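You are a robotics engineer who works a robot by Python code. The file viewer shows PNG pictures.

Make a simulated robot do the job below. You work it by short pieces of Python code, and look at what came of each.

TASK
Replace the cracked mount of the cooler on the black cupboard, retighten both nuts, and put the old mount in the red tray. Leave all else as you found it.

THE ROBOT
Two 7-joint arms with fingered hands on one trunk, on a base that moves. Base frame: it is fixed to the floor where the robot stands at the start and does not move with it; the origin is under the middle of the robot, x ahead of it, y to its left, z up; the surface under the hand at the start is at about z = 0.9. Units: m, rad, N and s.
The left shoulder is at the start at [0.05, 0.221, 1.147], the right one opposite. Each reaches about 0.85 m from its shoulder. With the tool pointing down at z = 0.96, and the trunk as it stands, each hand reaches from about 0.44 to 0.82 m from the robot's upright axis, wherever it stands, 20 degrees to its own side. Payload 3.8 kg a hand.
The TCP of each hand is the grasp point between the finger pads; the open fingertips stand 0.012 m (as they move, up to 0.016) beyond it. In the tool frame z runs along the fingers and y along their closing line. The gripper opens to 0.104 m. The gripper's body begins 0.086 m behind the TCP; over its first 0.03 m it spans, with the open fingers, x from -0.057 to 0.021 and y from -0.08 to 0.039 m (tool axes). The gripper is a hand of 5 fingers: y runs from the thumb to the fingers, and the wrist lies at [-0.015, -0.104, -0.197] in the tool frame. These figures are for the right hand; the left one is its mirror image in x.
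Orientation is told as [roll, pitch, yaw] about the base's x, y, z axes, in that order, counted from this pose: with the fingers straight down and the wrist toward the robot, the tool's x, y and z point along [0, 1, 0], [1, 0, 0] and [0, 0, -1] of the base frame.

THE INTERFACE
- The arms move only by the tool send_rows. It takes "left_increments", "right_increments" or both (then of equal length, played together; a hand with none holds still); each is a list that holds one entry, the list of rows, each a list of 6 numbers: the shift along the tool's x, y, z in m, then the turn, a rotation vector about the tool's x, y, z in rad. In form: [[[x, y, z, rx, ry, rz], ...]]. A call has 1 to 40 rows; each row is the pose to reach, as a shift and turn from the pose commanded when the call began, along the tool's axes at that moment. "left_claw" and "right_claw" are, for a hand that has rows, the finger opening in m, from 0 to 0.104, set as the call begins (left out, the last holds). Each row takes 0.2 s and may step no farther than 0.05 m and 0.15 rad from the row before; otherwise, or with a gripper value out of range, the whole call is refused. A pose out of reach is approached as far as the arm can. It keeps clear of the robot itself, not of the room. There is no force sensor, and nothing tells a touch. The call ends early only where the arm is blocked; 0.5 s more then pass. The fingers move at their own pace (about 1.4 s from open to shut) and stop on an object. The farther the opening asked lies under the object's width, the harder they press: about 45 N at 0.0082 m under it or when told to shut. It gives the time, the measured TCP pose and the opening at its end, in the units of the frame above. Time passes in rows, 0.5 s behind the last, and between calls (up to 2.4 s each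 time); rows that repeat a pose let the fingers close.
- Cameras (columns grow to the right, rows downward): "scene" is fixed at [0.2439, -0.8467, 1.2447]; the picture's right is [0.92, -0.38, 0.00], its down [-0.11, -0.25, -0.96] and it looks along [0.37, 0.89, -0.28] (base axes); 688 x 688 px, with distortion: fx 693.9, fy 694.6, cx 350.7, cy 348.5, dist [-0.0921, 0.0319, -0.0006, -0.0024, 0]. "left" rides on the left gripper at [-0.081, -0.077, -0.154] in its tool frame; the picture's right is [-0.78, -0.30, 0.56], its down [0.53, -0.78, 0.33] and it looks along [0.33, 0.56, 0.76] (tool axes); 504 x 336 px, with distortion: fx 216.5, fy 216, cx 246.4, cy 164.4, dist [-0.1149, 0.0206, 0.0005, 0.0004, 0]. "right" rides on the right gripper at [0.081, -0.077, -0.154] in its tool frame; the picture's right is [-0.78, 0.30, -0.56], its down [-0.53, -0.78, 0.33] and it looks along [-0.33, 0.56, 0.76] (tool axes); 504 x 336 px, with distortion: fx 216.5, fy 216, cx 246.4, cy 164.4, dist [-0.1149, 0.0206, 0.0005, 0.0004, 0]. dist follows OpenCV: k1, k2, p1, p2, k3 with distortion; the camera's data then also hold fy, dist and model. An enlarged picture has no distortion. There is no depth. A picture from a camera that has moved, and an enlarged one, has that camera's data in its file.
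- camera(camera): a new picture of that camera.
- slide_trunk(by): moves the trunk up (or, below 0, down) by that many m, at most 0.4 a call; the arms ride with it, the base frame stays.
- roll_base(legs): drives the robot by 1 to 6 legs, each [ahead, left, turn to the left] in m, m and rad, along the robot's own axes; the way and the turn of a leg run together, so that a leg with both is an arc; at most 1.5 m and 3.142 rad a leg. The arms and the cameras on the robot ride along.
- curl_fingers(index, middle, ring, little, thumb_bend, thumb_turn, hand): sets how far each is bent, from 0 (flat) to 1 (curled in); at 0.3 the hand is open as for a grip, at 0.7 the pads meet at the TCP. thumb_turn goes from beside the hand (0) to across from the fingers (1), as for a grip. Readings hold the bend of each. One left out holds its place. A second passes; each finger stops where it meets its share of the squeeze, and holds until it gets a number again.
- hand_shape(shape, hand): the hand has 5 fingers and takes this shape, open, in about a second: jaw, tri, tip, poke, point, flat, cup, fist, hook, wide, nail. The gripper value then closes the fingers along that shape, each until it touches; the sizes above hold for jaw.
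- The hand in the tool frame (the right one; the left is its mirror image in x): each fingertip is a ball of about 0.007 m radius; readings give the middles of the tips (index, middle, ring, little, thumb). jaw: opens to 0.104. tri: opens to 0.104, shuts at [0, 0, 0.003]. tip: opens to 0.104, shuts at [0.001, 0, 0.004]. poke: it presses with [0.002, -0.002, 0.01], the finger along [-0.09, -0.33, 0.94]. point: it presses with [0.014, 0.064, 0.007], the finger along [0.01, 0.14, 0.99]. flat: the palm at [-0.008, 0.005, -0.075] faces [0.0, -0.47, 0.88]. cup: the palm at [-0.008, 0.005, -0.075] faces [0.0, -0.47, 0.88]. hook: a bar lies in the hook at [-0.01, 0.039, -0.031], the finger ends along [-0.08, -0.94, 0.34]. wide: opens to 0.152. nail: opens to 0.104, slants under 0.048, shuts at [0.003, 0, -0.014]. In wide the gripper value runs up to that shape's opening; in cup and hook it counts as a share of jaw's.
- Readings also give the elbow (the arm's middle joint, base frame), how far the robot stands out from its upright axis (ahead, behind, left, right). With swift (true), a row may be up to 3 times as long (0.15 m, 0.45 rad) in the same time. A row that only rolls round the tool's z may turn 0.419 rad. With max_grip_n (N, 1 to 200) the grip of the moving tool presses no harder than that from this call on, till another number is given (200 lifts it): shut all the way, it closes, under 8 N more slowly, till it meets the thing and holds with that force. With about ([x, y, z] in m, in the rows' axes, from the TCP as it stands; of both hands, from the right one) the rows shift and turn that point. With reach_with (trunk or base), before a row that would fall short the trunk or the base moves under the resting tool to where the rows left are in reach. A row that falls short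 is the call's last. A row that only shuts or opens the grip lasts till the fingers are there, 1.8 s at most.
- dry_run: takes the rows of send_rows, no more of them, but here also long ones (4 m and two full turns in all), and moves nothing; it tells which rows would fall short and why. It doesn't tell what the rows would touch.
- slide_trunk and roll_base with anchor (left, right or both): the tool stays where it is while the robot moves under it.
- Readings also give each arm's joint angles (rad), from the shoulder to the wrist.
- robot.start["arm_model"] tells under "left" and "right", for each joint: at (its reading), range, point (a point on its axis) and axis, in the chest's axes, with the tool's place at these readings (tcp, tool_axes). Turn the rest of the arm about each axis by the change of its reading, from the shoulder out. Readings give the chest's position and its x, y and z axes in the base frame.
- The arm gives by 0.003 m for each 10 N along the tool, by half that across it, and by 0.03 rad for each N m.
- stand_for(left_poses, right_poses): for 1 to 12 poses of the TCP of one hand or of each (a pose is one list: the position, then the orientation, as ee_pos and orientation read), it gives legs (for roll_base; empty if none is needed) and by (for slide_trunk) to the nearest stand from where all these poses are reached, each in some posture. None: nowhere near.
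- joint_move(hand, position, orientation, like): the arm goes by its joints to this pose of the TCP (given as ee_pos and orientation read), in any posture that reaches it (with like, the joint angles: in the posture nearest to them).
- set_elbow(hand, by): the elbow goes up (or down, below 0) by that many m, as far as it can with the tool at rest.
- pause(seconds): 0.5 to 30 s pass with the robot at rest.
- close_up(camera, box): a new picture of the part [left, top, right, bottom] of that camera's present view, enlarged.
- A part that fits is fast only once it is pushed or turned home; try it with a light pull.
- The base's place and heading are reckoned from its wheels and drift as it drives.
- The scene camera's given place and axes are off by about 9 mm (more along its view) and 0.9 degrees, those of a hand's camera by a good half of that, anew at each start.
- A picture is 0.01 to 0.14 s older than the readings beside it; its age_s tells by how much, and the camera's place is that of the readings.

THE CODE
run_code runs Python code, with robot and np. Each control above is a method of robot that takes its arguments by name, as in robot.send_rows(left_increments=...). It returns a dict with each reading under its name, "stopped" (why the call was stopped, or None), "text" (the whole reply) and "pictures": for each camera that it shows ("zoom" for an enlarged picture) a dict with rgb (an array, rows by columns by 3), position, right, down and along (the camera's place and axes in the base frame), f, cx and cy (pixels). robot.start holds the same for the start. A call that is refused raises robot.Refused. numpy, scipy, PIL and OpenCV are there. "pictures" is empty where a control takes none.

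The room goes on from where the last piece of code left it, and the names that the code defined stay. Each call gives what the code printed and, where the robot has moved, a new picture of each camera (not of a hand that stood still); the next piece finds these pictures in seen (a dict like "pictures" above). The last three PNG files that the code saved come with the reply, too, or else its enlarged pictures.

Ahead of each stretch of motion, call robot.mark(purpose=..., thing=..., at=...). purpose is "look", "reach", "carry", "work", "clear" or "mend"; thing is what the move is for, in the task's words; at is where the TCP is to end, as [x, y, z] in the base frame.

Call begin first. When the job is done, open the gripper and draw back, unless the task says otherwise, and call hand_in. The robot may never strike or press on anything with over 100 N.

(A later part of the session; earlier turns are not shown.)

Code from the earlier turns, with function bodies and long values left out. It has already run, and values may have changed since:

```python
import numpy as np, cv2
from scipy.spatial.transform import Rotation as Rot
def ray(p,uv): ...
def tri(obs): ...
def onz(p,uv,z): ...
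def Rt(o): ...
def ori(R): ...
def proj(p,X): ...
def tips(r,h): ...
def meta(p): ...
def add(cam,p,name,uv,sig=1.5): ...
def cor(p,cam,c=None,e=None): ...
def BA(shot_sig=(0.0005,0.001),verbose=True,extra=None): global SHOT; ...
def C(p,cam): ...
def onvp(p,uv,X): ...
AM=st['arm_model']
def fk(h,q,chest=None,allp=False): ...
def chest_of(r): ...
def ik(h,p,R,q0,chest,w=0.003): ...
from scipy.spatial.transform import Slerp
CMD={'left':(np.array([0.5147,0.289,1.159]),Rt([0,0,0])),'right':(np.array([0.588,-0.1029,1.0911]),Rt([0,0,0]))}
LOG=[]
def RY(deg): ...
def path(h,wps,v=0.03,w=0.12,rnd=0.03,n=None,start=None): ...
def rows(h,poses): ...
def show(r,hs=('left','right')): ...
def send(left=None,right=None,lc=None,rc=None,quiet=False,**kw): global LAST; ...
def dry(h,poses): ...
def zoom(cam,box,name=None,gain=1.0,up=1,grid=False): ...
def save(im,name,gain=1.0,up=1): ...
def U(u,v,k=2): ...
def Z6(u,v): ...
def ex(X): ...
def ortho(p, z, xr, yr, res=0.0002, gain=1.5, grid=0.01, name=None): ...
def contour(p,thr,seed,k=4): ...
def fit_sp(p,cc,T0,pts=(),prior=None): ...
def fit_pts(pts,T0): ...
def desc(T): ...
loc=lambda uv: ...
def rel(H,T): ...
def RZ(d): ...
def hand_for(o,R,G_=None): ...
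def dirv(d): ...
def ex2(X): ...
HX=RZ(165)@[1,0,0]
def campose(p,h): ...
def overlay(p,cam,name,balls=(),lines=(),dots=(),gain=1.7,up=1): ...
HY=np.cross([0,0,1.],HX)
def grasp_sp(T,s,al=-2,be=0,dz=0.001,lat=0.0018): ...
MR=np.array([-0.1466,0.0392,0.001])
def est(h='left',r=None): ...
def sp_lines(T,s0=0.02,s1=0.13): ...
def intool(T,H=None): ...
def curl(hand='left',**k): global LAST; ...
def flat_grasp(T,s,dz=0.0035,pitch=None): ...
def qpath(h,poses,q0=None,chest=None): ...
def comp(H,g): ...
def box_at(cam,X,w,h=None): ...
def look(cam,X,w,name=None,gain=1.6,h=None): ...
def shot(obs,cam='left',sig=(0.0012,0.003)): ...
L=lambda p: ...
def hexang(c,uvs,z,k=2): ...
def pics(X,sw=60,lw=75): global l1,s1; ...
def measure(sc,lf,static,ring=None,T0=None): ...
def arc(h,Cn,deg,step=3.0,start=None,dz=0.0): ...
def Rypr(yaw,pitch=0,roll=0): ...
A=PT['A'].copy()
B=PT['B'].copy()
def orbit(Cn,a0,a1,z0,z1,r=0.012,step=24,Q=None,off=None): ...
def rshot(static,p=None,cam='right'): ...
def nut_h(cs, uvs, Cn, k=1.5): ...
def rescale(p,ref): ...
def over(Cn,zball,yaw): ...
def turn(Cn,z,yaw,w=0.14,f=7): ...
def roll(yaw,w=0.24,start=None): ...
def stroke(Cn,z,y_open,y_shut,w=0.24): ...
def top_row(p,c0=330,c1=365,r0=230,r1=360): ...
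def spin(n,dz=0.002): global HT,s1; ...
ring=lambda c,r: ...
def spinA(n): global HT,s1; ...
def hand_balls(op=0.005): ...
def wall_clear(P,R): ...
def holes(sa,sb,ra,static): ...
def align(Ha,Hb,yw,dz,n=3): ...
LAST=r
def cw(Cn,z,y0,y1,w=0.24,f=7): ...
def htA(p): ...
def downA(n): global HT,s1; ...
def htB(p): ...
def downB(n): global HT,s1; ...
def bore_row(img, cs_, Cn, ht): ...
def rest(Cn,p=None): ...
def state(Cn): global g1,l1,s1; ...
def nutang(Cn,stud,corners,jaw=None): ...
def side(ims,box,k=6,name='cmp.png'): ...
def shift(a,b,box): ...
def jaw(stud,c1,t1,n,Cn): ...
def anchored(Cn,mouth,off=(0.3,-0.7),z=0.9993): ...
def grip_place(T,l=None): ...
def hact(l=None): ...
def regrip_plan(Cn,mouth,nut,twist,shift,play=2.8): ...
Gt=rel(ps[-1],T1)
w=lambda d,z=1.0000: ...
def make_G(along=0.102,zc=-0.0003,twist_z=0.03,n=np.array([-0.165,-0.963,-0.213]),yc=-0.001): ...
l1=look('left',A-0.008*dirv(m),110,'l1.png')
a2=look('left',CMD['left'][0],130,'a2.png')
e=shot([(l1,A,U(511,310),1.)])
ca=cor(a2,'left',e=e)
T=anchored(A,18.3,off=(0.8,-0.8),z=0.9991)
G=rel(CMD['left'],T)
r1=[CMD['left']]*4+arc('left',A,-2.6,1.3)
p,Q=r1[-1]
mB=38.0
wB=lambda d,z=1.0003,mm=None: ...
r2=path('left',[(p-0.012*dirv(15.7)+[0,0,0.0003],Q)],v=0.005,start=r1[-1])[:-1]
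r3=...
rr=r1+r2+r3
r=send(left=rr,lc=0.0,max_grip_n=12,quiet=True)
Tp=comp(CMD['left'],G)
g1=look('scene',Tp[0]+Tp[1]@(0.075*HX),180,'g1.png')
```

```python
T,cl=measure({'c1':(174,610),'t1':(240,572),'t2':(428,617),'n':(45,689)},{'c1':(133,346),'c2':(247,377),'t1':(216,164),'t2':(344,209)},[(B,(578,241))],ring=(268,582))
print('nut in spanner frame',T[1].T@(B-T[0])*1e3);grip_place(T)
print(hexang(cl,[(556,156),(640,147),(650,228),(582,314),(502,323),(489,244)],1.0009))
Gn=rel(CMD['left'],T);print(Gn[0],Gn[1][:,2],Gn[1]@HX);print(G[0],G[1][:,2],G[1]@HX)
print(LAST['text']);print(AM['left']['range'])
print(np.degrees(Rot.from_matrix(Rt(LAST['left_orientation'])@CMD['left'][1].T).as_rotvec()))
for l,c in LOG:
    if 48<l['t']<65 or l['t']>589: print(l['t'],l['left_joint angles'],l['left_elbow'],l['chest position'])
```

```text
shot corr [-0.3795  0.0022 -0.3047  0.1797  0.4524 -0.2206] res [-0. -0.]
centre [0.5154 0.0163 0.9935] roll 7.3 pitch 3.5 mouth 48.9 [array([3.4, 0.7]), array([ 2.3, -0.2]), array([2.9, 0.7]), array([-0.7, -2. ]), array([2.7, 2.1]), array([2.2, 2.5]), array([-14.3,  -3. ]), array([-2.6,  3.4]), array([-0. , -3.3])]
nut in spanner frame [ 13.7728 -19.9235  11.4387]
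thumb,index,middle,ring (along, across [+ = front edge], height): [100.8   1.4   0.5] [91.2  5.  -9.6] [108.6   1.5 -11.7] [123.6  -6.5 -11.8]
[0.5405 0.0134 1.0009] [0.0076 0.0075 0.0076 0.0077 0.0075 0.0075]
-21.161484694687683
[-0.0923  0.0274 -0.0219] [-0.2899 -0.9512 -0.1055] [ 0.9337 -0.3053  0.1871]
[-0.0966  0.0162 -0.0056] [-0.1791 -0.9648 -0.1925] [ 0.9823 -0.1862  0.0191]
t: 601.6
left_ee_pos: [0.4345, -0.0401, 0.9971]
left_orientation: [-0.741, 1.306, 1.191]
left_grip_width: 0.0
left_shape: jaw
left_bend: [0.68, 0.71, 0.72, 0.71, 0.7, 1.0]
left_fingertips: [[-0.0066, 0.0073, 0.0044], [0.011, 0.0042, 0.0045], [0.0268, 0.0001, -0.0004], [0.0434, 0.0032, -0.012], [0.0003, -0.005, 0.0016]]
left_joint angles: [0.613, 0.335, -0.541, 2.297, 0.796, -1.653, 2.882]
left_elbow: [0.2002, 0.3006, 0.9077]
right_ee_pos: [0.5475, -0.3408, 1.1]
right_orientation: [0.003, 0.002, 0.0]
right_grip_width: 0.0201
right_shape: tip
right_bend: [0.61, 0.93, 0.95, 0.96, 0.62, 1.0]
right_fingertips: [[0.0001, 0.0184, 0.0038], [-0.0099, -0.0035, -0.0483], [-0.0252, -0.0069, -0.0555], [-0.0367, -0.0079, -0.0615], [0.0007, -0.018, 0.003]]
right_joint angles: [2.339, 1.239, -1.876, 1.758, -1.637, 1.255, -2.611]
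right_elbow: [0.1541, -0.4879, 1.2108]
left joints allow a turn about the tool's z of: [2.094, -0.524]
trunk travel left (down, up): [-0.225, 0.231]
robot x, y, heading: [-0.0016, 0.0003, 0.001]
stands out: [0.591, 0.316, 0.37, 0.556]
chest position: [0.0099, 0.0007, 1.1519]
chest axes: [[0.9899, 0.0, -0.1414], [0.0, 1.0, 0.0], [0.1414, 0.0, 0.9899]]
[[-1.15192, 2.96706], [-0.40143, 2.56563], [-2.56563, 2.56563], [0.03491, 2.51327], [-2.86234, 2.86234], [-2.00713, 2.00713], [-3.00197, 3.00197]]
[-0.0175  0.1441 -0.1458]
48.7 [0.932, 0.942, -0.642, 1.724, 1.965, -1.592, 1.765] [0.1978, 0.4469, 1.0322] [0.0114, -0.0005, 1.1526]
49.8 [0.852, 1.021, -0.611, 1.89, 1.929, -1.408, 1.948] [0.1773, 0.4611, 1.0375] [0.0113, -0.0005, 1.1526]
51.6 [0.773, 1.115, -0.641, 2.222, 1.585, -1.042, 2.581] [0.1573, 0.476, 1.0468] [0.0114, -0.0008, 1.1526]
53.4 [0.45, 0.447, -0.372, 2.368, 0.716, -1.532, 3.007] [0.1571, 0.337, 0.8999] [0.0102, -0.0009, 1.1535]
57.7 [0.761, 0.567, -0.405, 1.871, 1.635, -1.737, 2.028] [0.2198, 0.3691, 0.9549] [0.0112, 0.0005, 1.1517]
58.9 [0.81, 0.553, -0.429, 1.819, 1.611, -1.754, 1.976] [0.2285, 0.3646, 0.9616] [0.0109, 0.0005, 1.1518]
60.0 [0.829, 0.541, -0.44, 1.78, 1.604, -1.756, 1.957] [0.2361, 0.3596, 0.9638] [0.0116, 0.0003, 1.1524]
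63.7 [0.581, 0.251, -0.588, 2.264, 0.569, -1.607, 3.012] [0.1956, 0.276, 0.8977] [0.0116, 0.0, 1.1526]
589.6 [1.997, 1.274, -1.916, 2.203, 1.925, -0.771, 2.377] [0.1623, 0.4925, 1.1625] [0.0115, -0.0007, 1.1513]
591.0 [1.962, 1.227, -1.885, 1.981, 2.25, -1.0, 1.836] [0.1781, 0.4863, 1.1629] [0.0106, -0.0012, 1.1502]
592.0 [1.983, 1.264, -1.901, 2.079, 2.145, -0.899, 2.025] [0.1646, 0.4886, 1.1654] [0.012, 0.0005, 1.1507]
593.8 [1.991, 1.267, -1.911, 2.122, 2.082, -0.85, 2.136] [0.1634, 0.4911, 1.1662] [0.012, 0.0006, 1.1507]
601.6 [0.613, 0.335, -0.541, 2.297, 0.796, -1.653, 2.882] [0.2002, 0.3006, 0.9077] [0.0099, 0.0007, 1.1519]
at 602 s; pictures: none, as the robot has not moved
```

```python
G=Gn;mB=38.8
def sdf_box(P,lo,hi):
    d=np.maximum(np.array(lo)-P,P-np.array(hi));return np.linalg.norm(np.maximum(d,0),axis=1)+np.minimum(d.max(1),0)
OB={'cooler':([0.510,-0.025,0.9],[0.577,0.138,0.9638]),'bracket':([0.526,-0.003,0.96],[0.558,0.120,0.9915]),'nutA':([0.534,0.094,0.99],[0.551,0.112,1.0015]),'lug':([0.538,0.043,0.99],[0.545,0.073,1.0225]),'clamp':([0.498,0.0,0.9],[0.51,0.125,0.946])}
box=np.array([[x,y,z] for x in(-0.024,0.0,0.03) for y in np.linspace(-0.068,0.041,12) for z in np.linspace(-0.129,-0.02,12)])
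box=box[(box[:,1]<0.041+0.5*np.minimum(box[:,2]+0.07,0))]
for g,nm in ((Gt,'old'),(G,'new')):
  for mm in (-10,-15,-20,-25,-30):
    H_=hand_for(np.r_[B[:2],0.9993],RZ(mm),g);P=H_[0]+box@H_[1].T
    print(nm,mm,{k:round(1e3*sdf_box(P,*v).min(),1) for k,v in OB.items()})
Tn=comp(CMD['left'],G)
rr=path('left',[hand_for(Tn[0]+[-0.003,-0.002,0.004],Slerp([0,1],Rot.from_matrix([Tn[1],RZ(mB)]))(0.4).as_matrix()),hand_for([0.5145,0.006,1.003],RZ(mB+1)),wB(0.021,1.0025)],v=0.006,w=0.05,rnd=0.004);print(len(rr))
for H_ in rr: print(desc(comp(H_,G)),H_[0])
d=dry('left',rr)
print(np.round(qpath('left',[wB(0,0.9993,mm) for mm in range(40,-31,-10)],chest=chest_of(LAST)),2))
```

```text
old -10 {'cooler': np.float64(18.4), 'bracket': np.float64(4.5), 'nutA': np.float64(15.7), 'lug': np.float64(38.6), 'clamp': np.float64(29.9)}
old -15 {'cooler': np.float64(16.0), 'bracket': np.float64(-0.3), 'nutA': np.float64(8.8), 'lug': np.float64(34.2), 'clamp': np.float64(29.0)}
old -20 {'cooler': np.float64(13.9), 'bracket': np.float64(-3.9), 'nutA': np.float64(3.8), 'lug': np.float64(30.5), 'clamp': np.float64(28.7)}
old -25 {'cooler': np.float64(12.4), 'bracket': np.float64(-6.2), 'nutA': np.float64(-0.9), 'lug': np.float64(27.2), 'clamp': np.float64(26.8)}
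old -30 {'cooler': np.float64(11.0), 'bracket': np.float64(-8.3), 'nutA': np.float64(-3.1), 'lug': np.float64(23.5), 'clamp': np.float64(25.0)}
new -10 {'cooler': np.float64(12.2), 'bracket': np.float64(-3.5), 'nutA': np.float64(4.3), 'lug': np.float64(28.5), 'clamp': np.float64(26.1)}
new -15 {'cooler': np.float64(10.5), 'bracket': np.float64(-8.4), 'nutA': np.float64(-0.9), 'lug': np.float64(25.2), 'clamp': np.float64(22.5)}
new -20 {'cooler': np.float64(6.5), 'bracket': np.float64(-9.4), 'nutA': np.float64(-2.5), 'lug': np.float64(21.7), 'clamp': np.float64(20.0)}
new -25 {'cooler': np.float64(2.9), 'bracket': np.float64(-10.5), 'nutA': np.float64(-1.5), 'lug': np.float64(19.2), 'clamp': np.float64(18.2)}
new -30 {'cooler': np.float64(0.5), 'bracket': np.float64(-11.5), 'nutA': np.float64(-1.6), 'lug': np.float64(16.2), 'clamp': np.float64(16.7)}
8
centre [0.5148 0.0159 0.9943] roll 6.7 pitch 3.2 mouth 48.0 [ 0.4339 -0.0403  0.9994]
centre [0.5136 0.015  0.996 ] roll 5.4 pitch 2.7 mouth 46.3 [ 0.4309 -0.0387  0.9997]
centre [0.5129 0.0132 0.9981] roll 3.9 pitch 2.0 mouth 44.3 [ 0.4283 -0.0376  0.9999]
centre [0.5136 0.0103 1.0001] roll 2.2 pitch 1.2 mouth 42.4 [ 0.4274 -0.0378  1.    ]
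centre [0.5145 0.0071 1.0022] roll 0.6 pitch 0.3 mouth 40.5 [ 0.4269 -0.0382  1.    ]
centre [0.5178 0.004  1.0028] roll -0.0 pitch 0.0 mouth 39.5 [ 0.4294 -0.0398  0.9998]
centre [0.5222 0.0013 1.0026] roll -0.0 pitch 0.0 mouth 39.0 [ 0.4335 -0.0418  0.9996]
centre [ 0.5244 -0.0001  1.0025] roll 0.0 pitch 0.0 mouth 38.8 [ 0.4355 -0.0428  0.9995]
every row is in reach
left fingertips at the last pose, as now bent (base frame): [[0.444, -0.044, 0.995], [0.426, -0.047, 0.993], [0.409, -0.047, 0.992], [0.393, -0.038, 0.986], [0.434, -0.045, 1.005]]
[[ 0.56  0.39 -0.47  2.23  0.9  -1.47  2.59  0.02]
 [ 0.57  0.43 -0.39  2.16  1.11 -1.51  2.38  0.02]
 [ 0.61  0.44 -0.34  2.06  1.29 -1.58  2.18  0.02]
 [ 0.67  0.45 -0.33  1.93  1.42 -1.67  1.98  0.02]
 [ 0.76  0.44 -0.33  1.78  1.52 -1.79  1.8   0.02]
 [ 0.86  0.41 -0.37  1.6   1.58 -1.91  1.62  0.02]
 [ 1.    0.43 -0.49  1.4   1.67 -1.98  1.43  0.03]
 [ 1.23  0.47 -0.79  1.17  1.84 -1.98  1.2   0.07]]
at 602 s; pictures: scene
```

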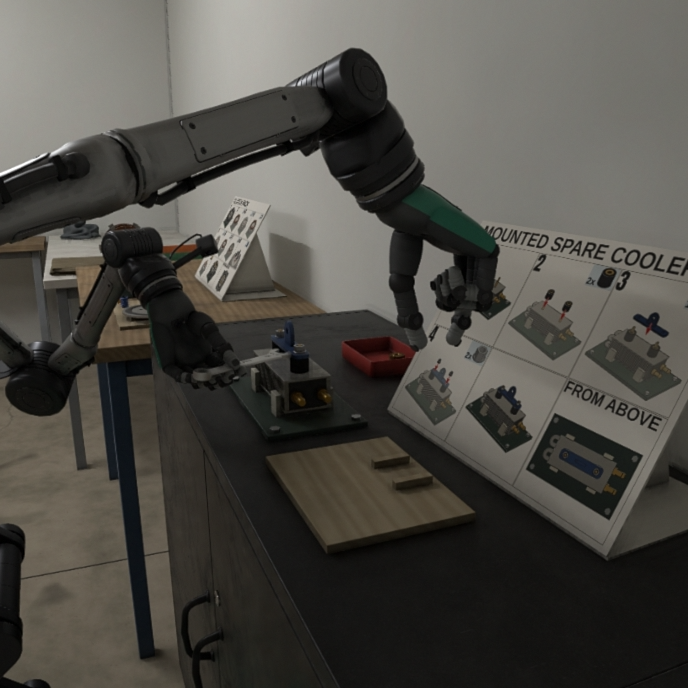

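```python
robot.mark(purpose='reach',thing='right nut (with the spanner)',at=[float(x) for x in rr[-1][0]])
r=send(left=rr,quiet=True);print(r['stopped'],r['t'],r['left_fingertips'])
est('left')
Tp=comp(CMD['left'],G)
g1=look('scene',Tp[0]+Tp[1]@(0.075*HX),180,'g1.png')
pics(B-0.010*dirv(mB),60,100)
print('ring pred',np.round((proj(C(g1,'scene'),Tp[0]+Tp[1]@MR)[0]+.5)*1.5-.5))
```

```text
None 603.5 [[-0.0057, 0.0067, 0.0057], [0.011, 0.0042, 0.0045], [0.0268, 0.0001, -0.0004], [0.0434, 0.0032, -0.012], [-0.0003, -0.0061, 0.0023]]
dev mm cam [ 0.8  1.  -0.6] fk [-1.5  1.9  0. ] ee [-0.9  1.2 -1.2]
predicted scene [[346.0, 553.0], [490.0, 575.0], [438.0, 509.0], [591.0, 532.0], [158.0, 647.0]]
predicted left [[344.0, 529.0], [454.0, 558.0], [426.0, 350.0], [545.0, 389.0], [197.0, 830.0]]
ring pred [235. 592.]
at 604 s; pictures: scene, left, g1.png, s1.png, l1.png
```

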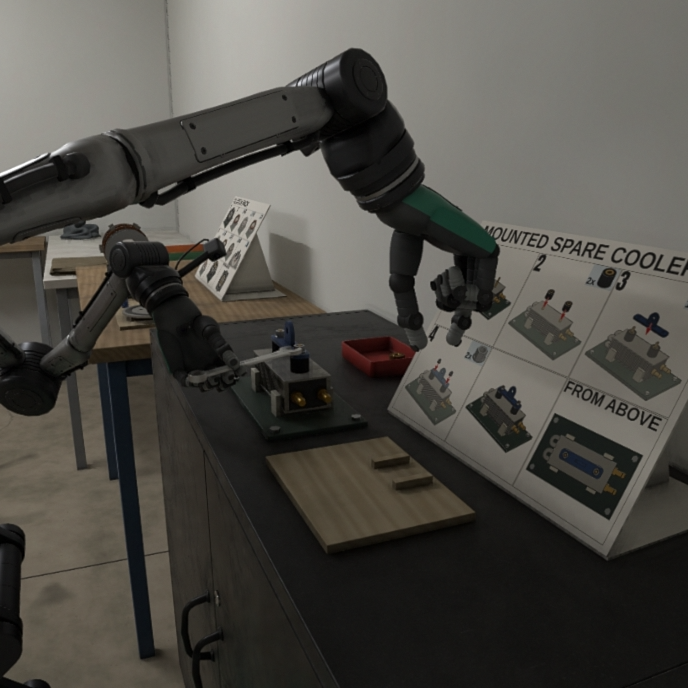

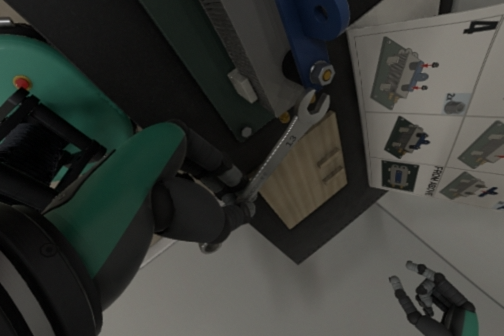

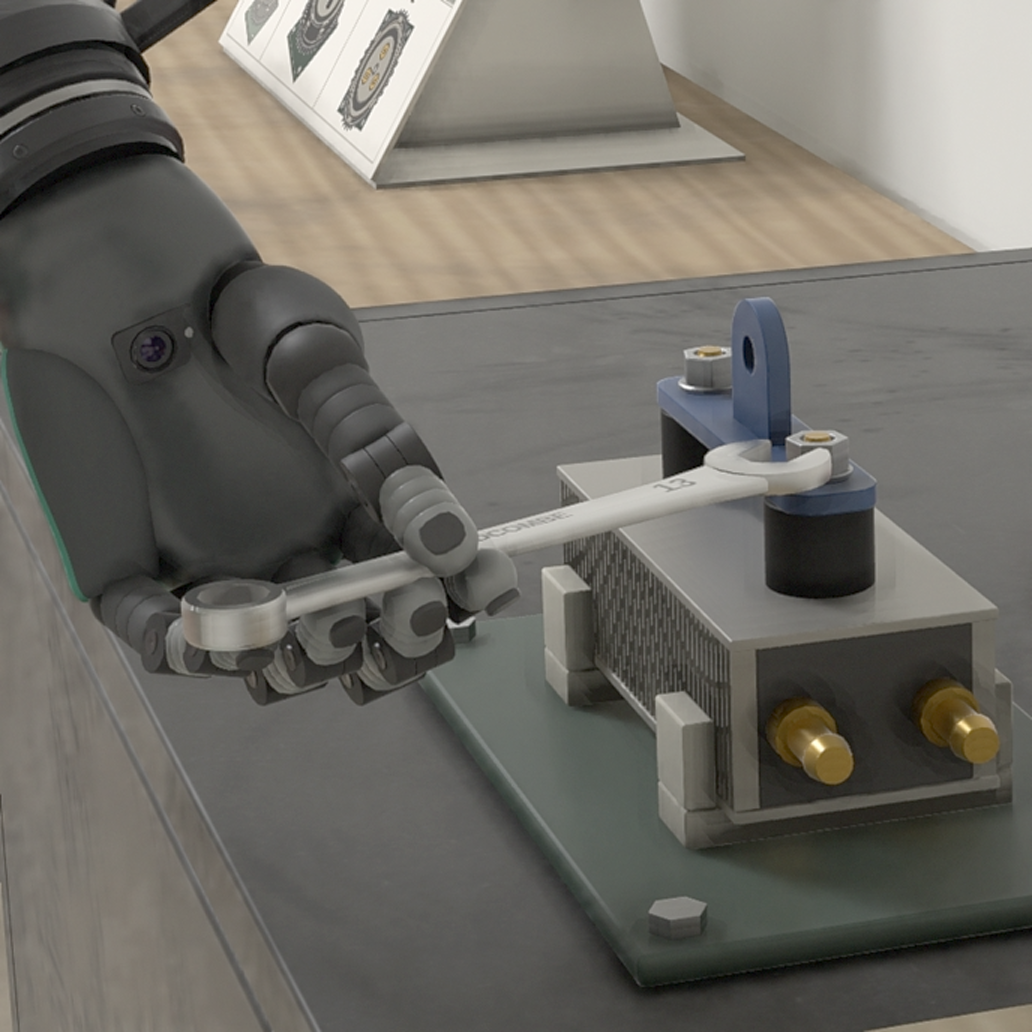

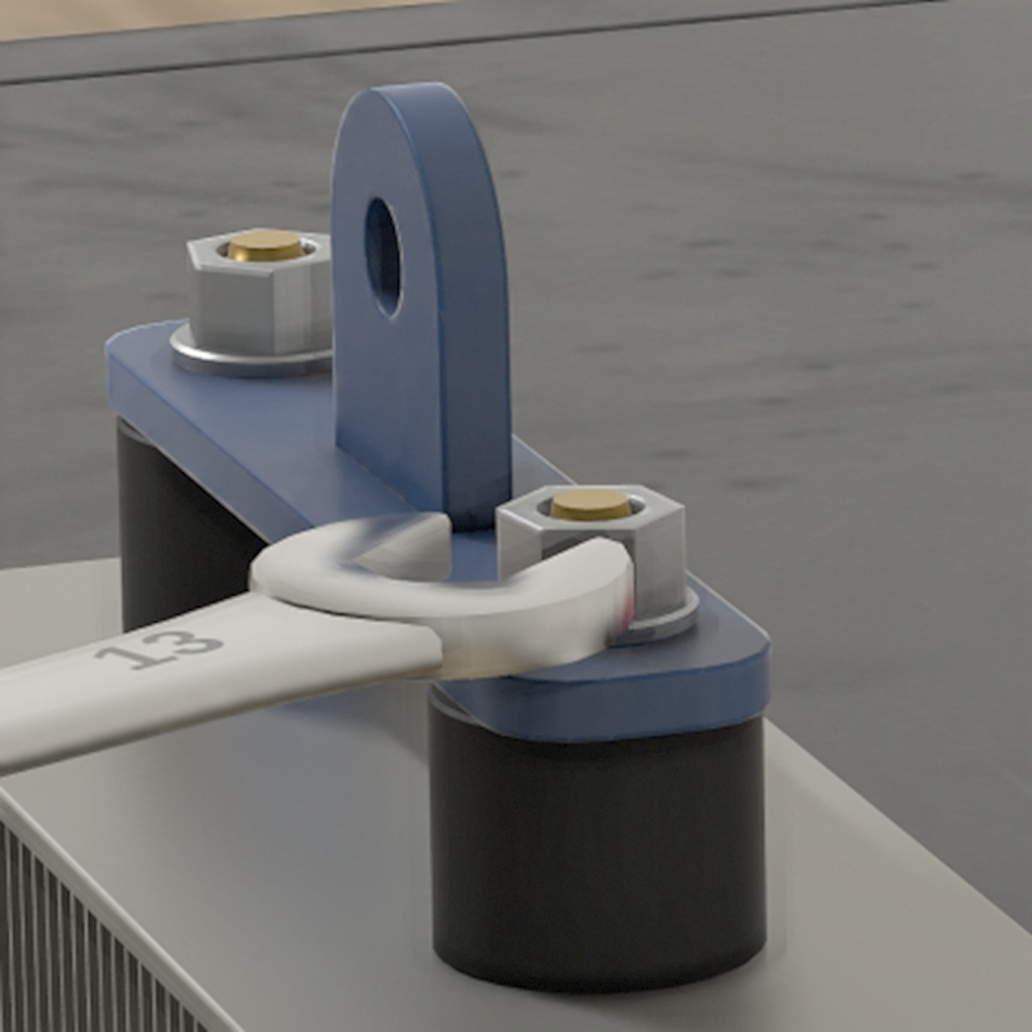

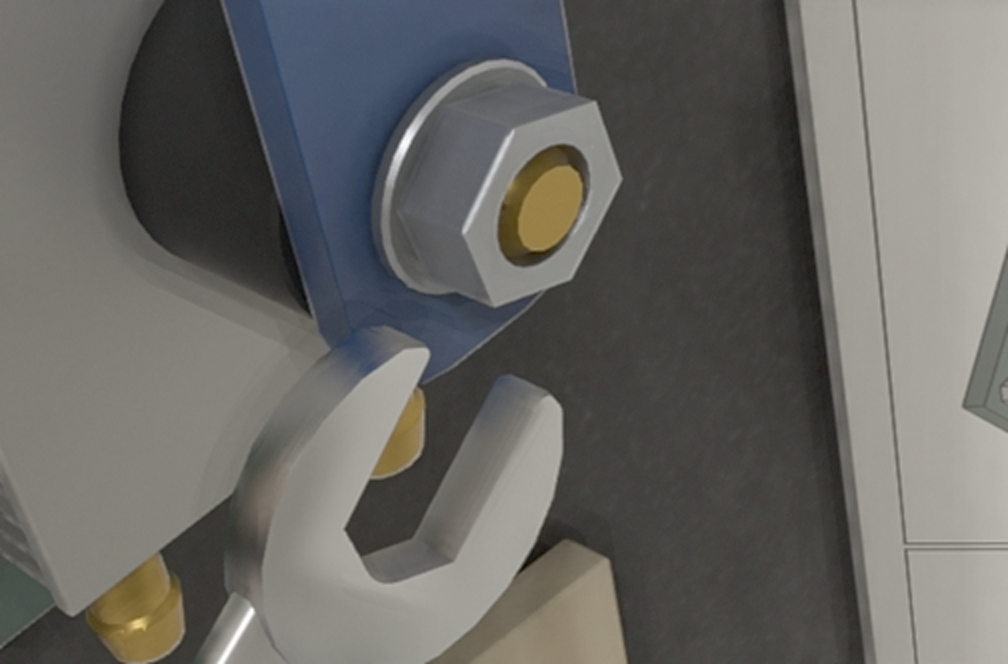

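```python
T,cl=measure({'c1':(350,560),'t1':(447,516),'t2':(600,538),'n':(158,650)},{'c1':(345,529),'c2':(456,559),'t1':(429,352),'t2':(549,393)},[(B,(551,207))],ring=(234,596))
print('nut in spanner frame',T[1].T@(B-T[0])*1e3);grip_place(T)
mB=hexang(cl,[(514,126),(597,101),(622,178),(573,277),(494,306),(464,234)],1.0009)%60;print(mB)
G=rel(CMD['left'],T);print(G[0],G[1][:,2],G[1]@HX)
```

```text
shot corr [-0.3862 -0.6266  0.2434 -0.5791  0.1427 -0.5516] res [0.  0.1]
centre [ 0.5244 -0.0014  1.0024] roll -0.8 pitch 0.1 mouth 38.2 [array([ 0.7, -0.2]), array([0.3, 0.6]), array([ 0. , -0.9]), array([-0.5, -0.4]), array([ 0.6, -0.4]), array([-1.7,  0.2]), array([-1.8, -0.6]), array([1. , 1.4]), array([-2. , -1.2])]
nut in spanner frame [21.8857  1.296  -0.8798]
thumb,index,middle,ring (along, across [+ = front edge], height): [100.4   2.    2.3] [92.2  5.6 -8.8] [108.4   1.2 -11. ] [123.5  -6.6 -10.9]
[0.5407 0.0132 1.0009] [0.0077 0.0075 0.0075 0.0076 0.0076 0.0075]
38.86774448064074
[-0.0919  0.0272 -0.0206] [-0.2854 -0.951  -0.1193] [ 0.9364 -0.3032  0.1766]
at 604 s; pictures: none, as the robot has not moved
```

```python
rr=path('left',[wB(0.016,1.0006),wB(0.009,1.0005)],v=0.004,w=0.02,rnd=0.002)
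robot.mark(purpose='work',thing='right nut (tighten with the spanner)',at=[float(x) for x in wB(0)[0]])
r=send(left=rr,quiet=True);print(r['stopped'],len(rr))
est('left')
pics(B-0.008*dirv(mB),50,90)
```

```text
None 5
dev mm cam [ 0.6  0.2 -0.7] fk [-2.2  1.2  0.8] ee [-1.   1.7 -0.8]
predicted scene [[391.0, 546.0], [563.0, 572.0], [499.0, 494.0], [682.0, 521.0], [171.0, 656.0]]
predicted left [[383.0, 398.0], [509.0, 433.0], [476.0, 195.0], [611.0, 242.0], [217.0, 739.0]]
at 605 s; pictures: scene, left, s1.png, l1.png
```

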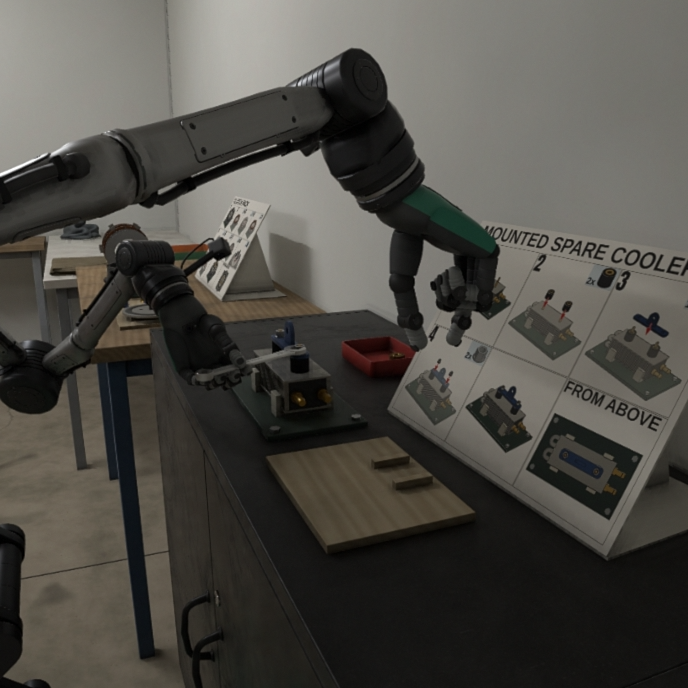

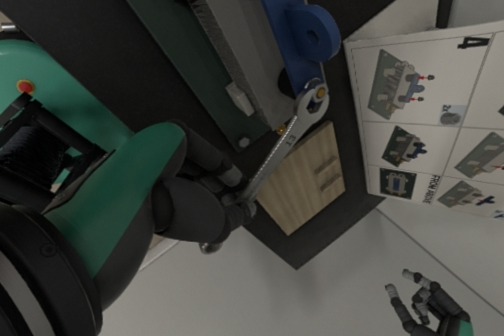

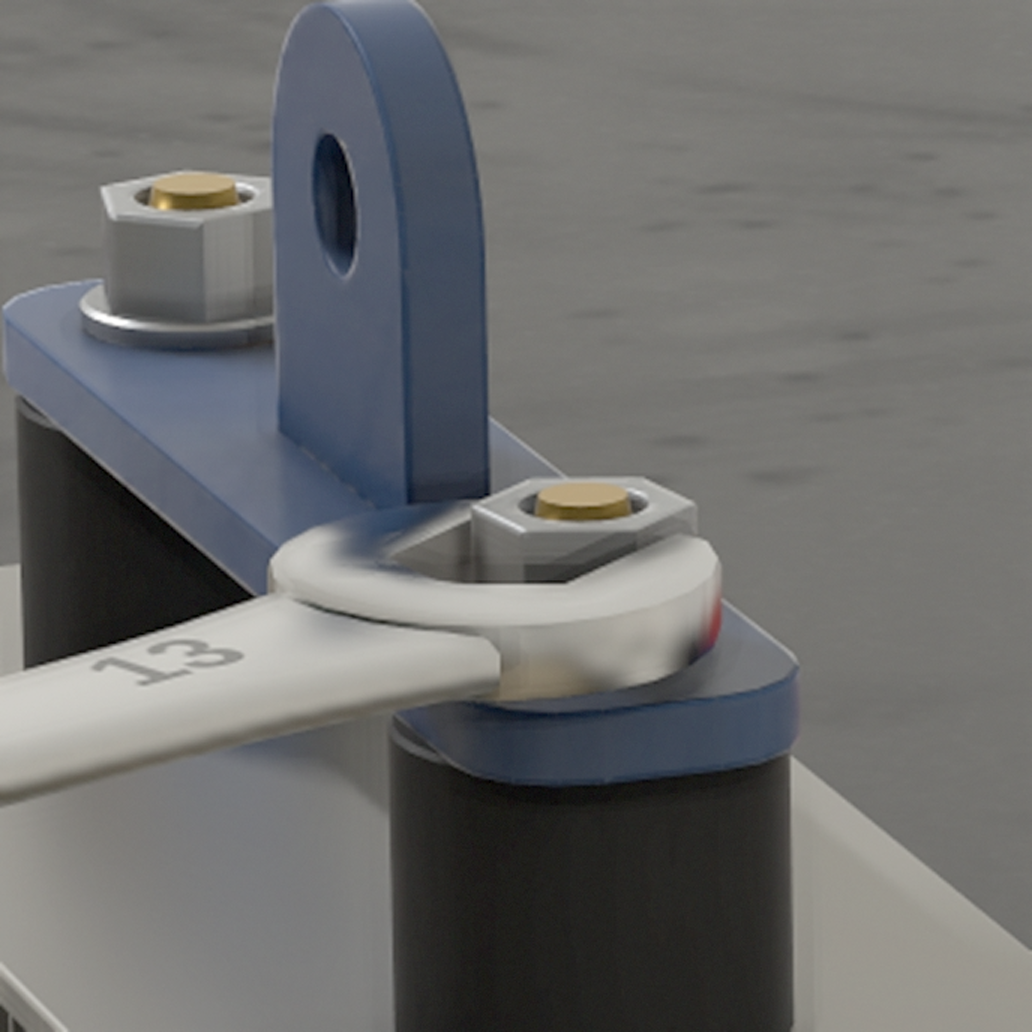

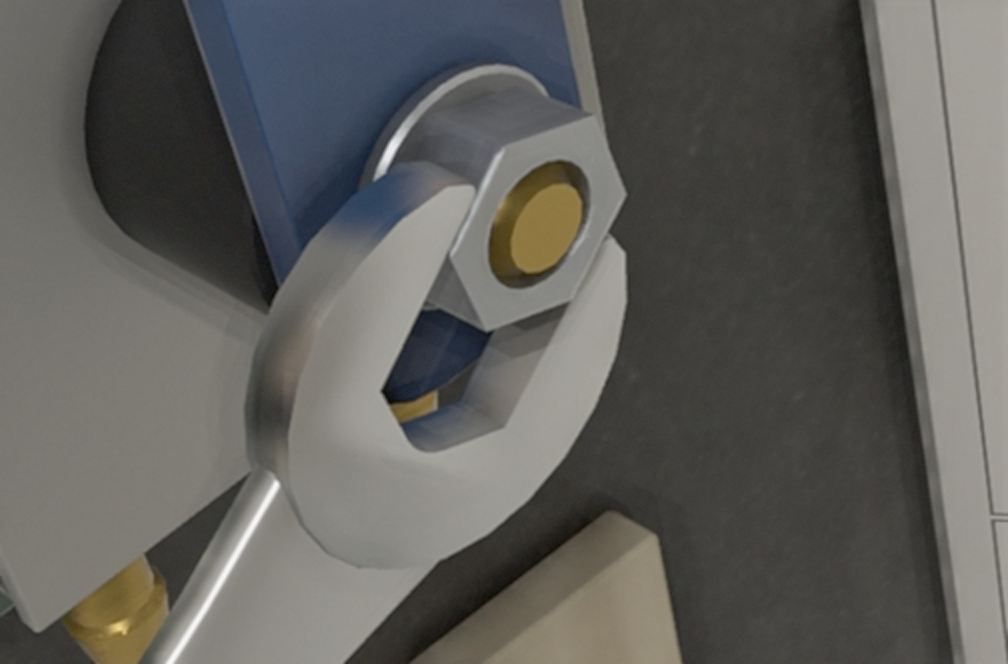

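```python
r1=path('left',[wB(0.0,1.0003)],v=0.004)
r2=path('left',[r1[-1]],start=r1[-1])[:0]+arc('left',B,-43,5,start=r1[-1])
r=send(left=r1+r2,quiet=True);print(r['stopped'],len(r1),len(r2),r['t'],r['left_joint angles'])
state(B)
```

```text
None 4 9 608.0 [0.826, 0.506, -0.415, 1.719, 1.613, -1.772, 1.74]
dev mm cam [-0.1  0.8 -0.8] fk [-0.3  1.5  0.6] ee [-0.8  1.7  0.7]
cmd mouth -4.1 hand lag mm (ccw +) -1.18 radial 0.76 tips [-0.0072, 0.0073, 0.0046] [0.011, 0.0042, 0.0045] [-0.0009, -0.0056, 0.002]
ring pred [105. 525.]
at 608 s; pictures: scene, left, l1.png, g1.png
```

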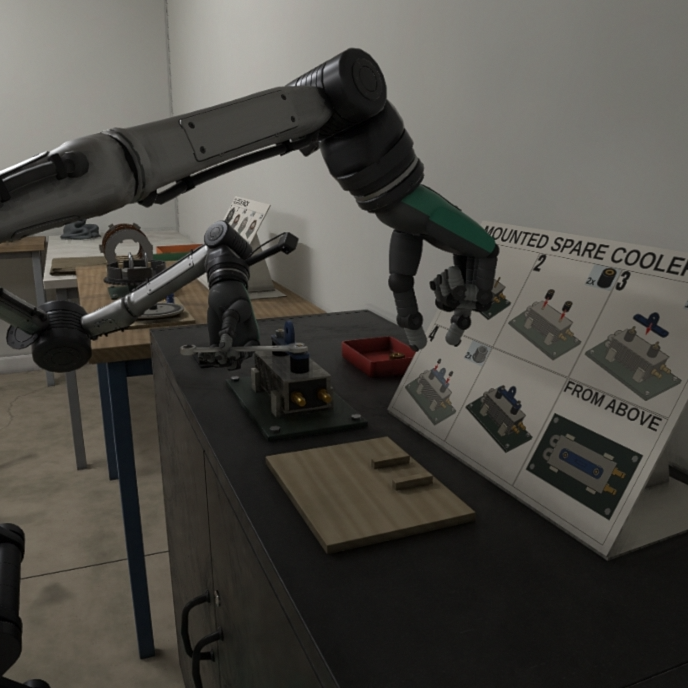

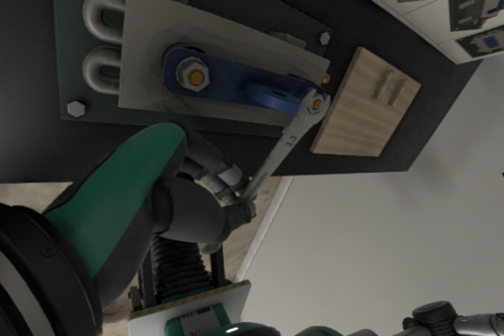

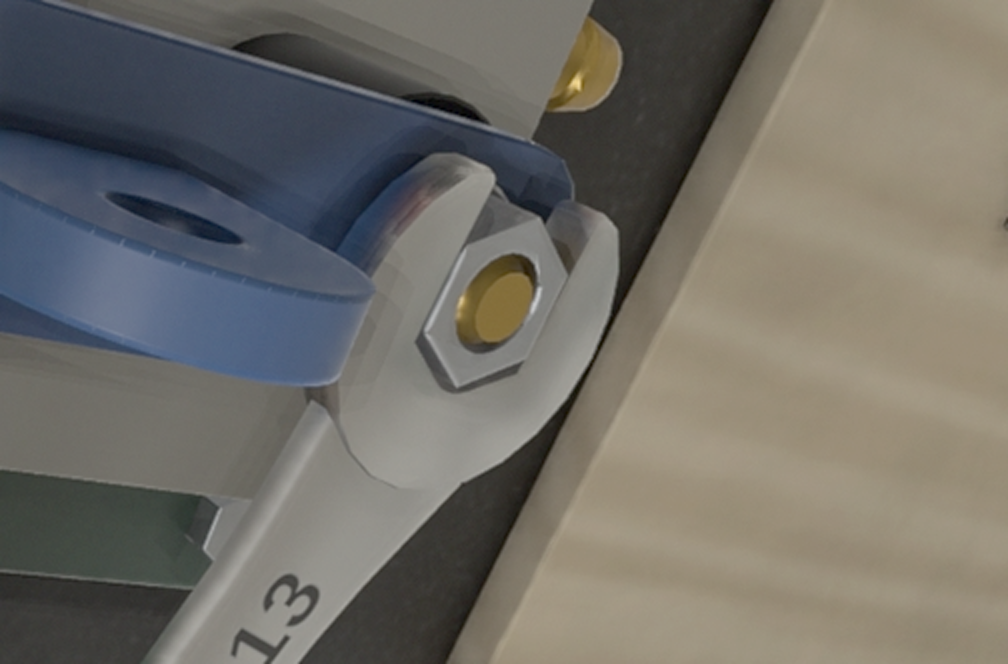

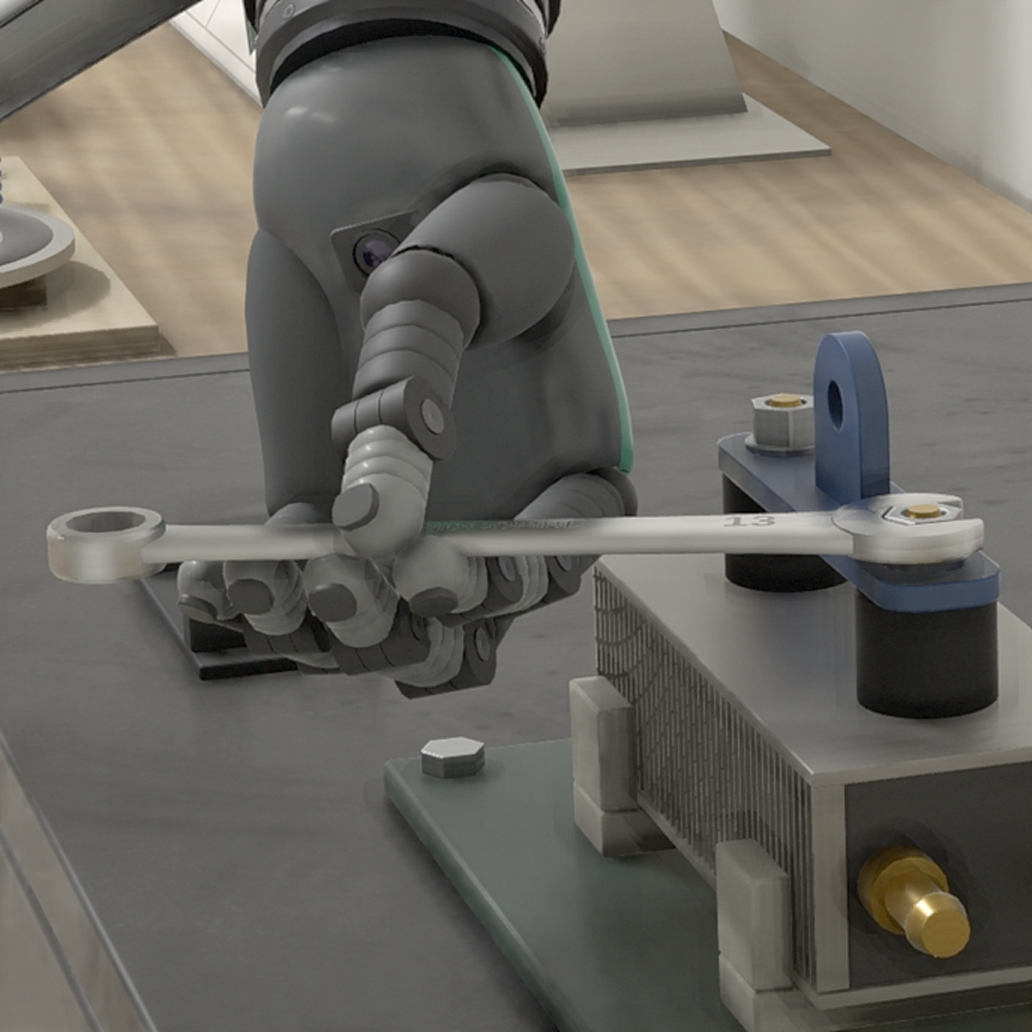

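```python
a=nutang(B,(503,302),[(466,245),(540,217),(566,277),(525,362),(459,388),(424,332)])
jaw((503,302),(416,339),(494,180),(277,630),B)
def backswing(Cn,mouth,nut,to,stop=0.009,z=1.0008):
    r1=arc('left',Cn,nut-mouth,99);p,Q=r1[-1]
    out=r1+path('left',[(p-0.019*dirv(nut)+[0,0,0.0004],Q)],v=0.007,start=r1[-1])[:-1]
    n=int(np.ceil((to-nut)/6.5));sp=np.array([min(1,(i+1)/2,(n+2-i)/2.4) for i in range(n+2)]);ts=np.cumsum(sp)/sp.sum()
    for t in ts:
        mm=nut+(to-nut)*t;out.append(hand_for(np.r_[Cn[:2],z]-(0.020-0.002*max(0,(t-0.9)/0.1))*dirv(mm),RZ(mm)))
    out+=path('left',[hand_for(np.r_[Cn[:2],z]-stop*dirv(to),RZ(to))],v=0.005,start=out[-1])
    return out
mB=a%60 if a%60>30 else a%60+60
rr=backswing(B,-4.1,a,mB,stop=0.016);print(mB,len(rr))
d=dry('left',rr)
```

```text
shot corr [-0.4516 -0.3052  0.4343 -0.5473  0.3758 -0.3049] res [0.  0.1]
[0.5403 0.0128 1.0007] [0.0076 0.0076 0.0073 0.0077 0.0075 0.0076]
nut angle -3.1
shot corr [-0.4516 -0.3052  0.4343 -0.5473  0.3758 -0.3049] res [0.  0.1]
spanner mouth -4.0 nut in its frame [1.5 1.8]
56.92963482595585 18
every row is in reach
left fingertips at the last pose, as now bent (base frame): [[0.47, -0.065, 0.993], [0.454, -0.075, 0.991], [0.437, -0.079, 0.991], [0.419, -0.077, 0.985], [0.461, -0.07, 1.004]]
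at 608 s; pictures: scene
```

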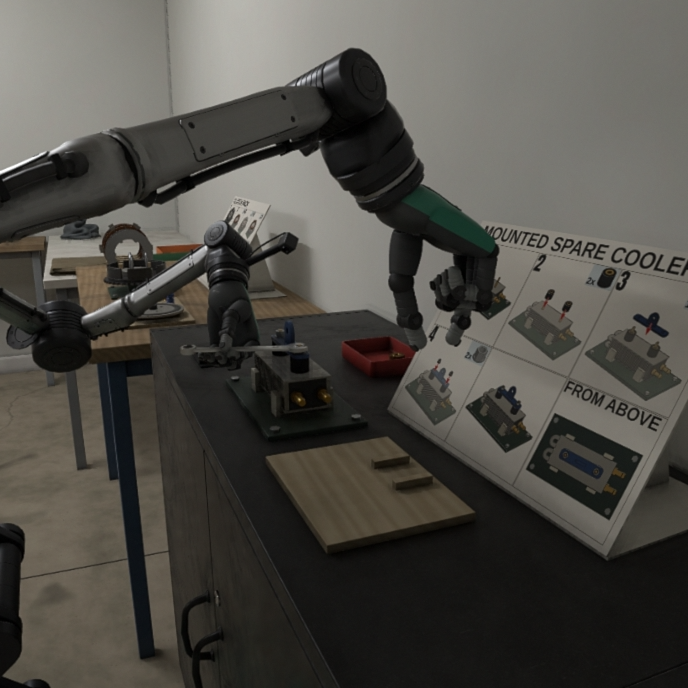

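```python
mB=58.0
rr=backswing(B,-4.1,-2.0,mB,stop=0.016)
r=send(left=rr,quiet=True);print(r['stopped'],r['t'],r['left_fingertips'],r['left_joint angles'])
est('left')
Tp=comp(CMD['left'],G)
g1=look('scene',Tp[0]+Tp[1]@(0.075*HX),180,'g1.png')
pics(B-0.008*dirv(mB),50,90)
print('ring pred',np.round((proj(C(g1,'scene'),Tp[0]+Tp[1]@MR)[0]+.5)*1.5-.5))
```

```text
None 611.8 [[-0.0069, 0.0058, 0.0035], [0.011, 0.0042, 0.0045], [0.0272, -0.0013, -0.0004], [0.0434, 0.0032, -0.012], [-0.0009, -0.0056, 0.002]] [0.578, 0.215, -0.672, 2.265, 0.419, -1.573, 2.962]
dev mm cam [-0.6 -2.6  0.6] fk [-1.8 -1.9  1.1] ee [-1.5 -3.1  0.7]
predicted scene [[394.0, 585.0], [593.0, 594.0], [436.0, 527.0], [646.0, 535.0], [302.0, 710.0]]
predicted left [[334.0, 497.0], [456.0, 535.0], [426.0, 297.0], [557.0, 347.0], [170.0, 833.0]]
ring pred [332. 616.]
at 612 s; pictures: scene, left, g1.png, s1.png, l1.png
```

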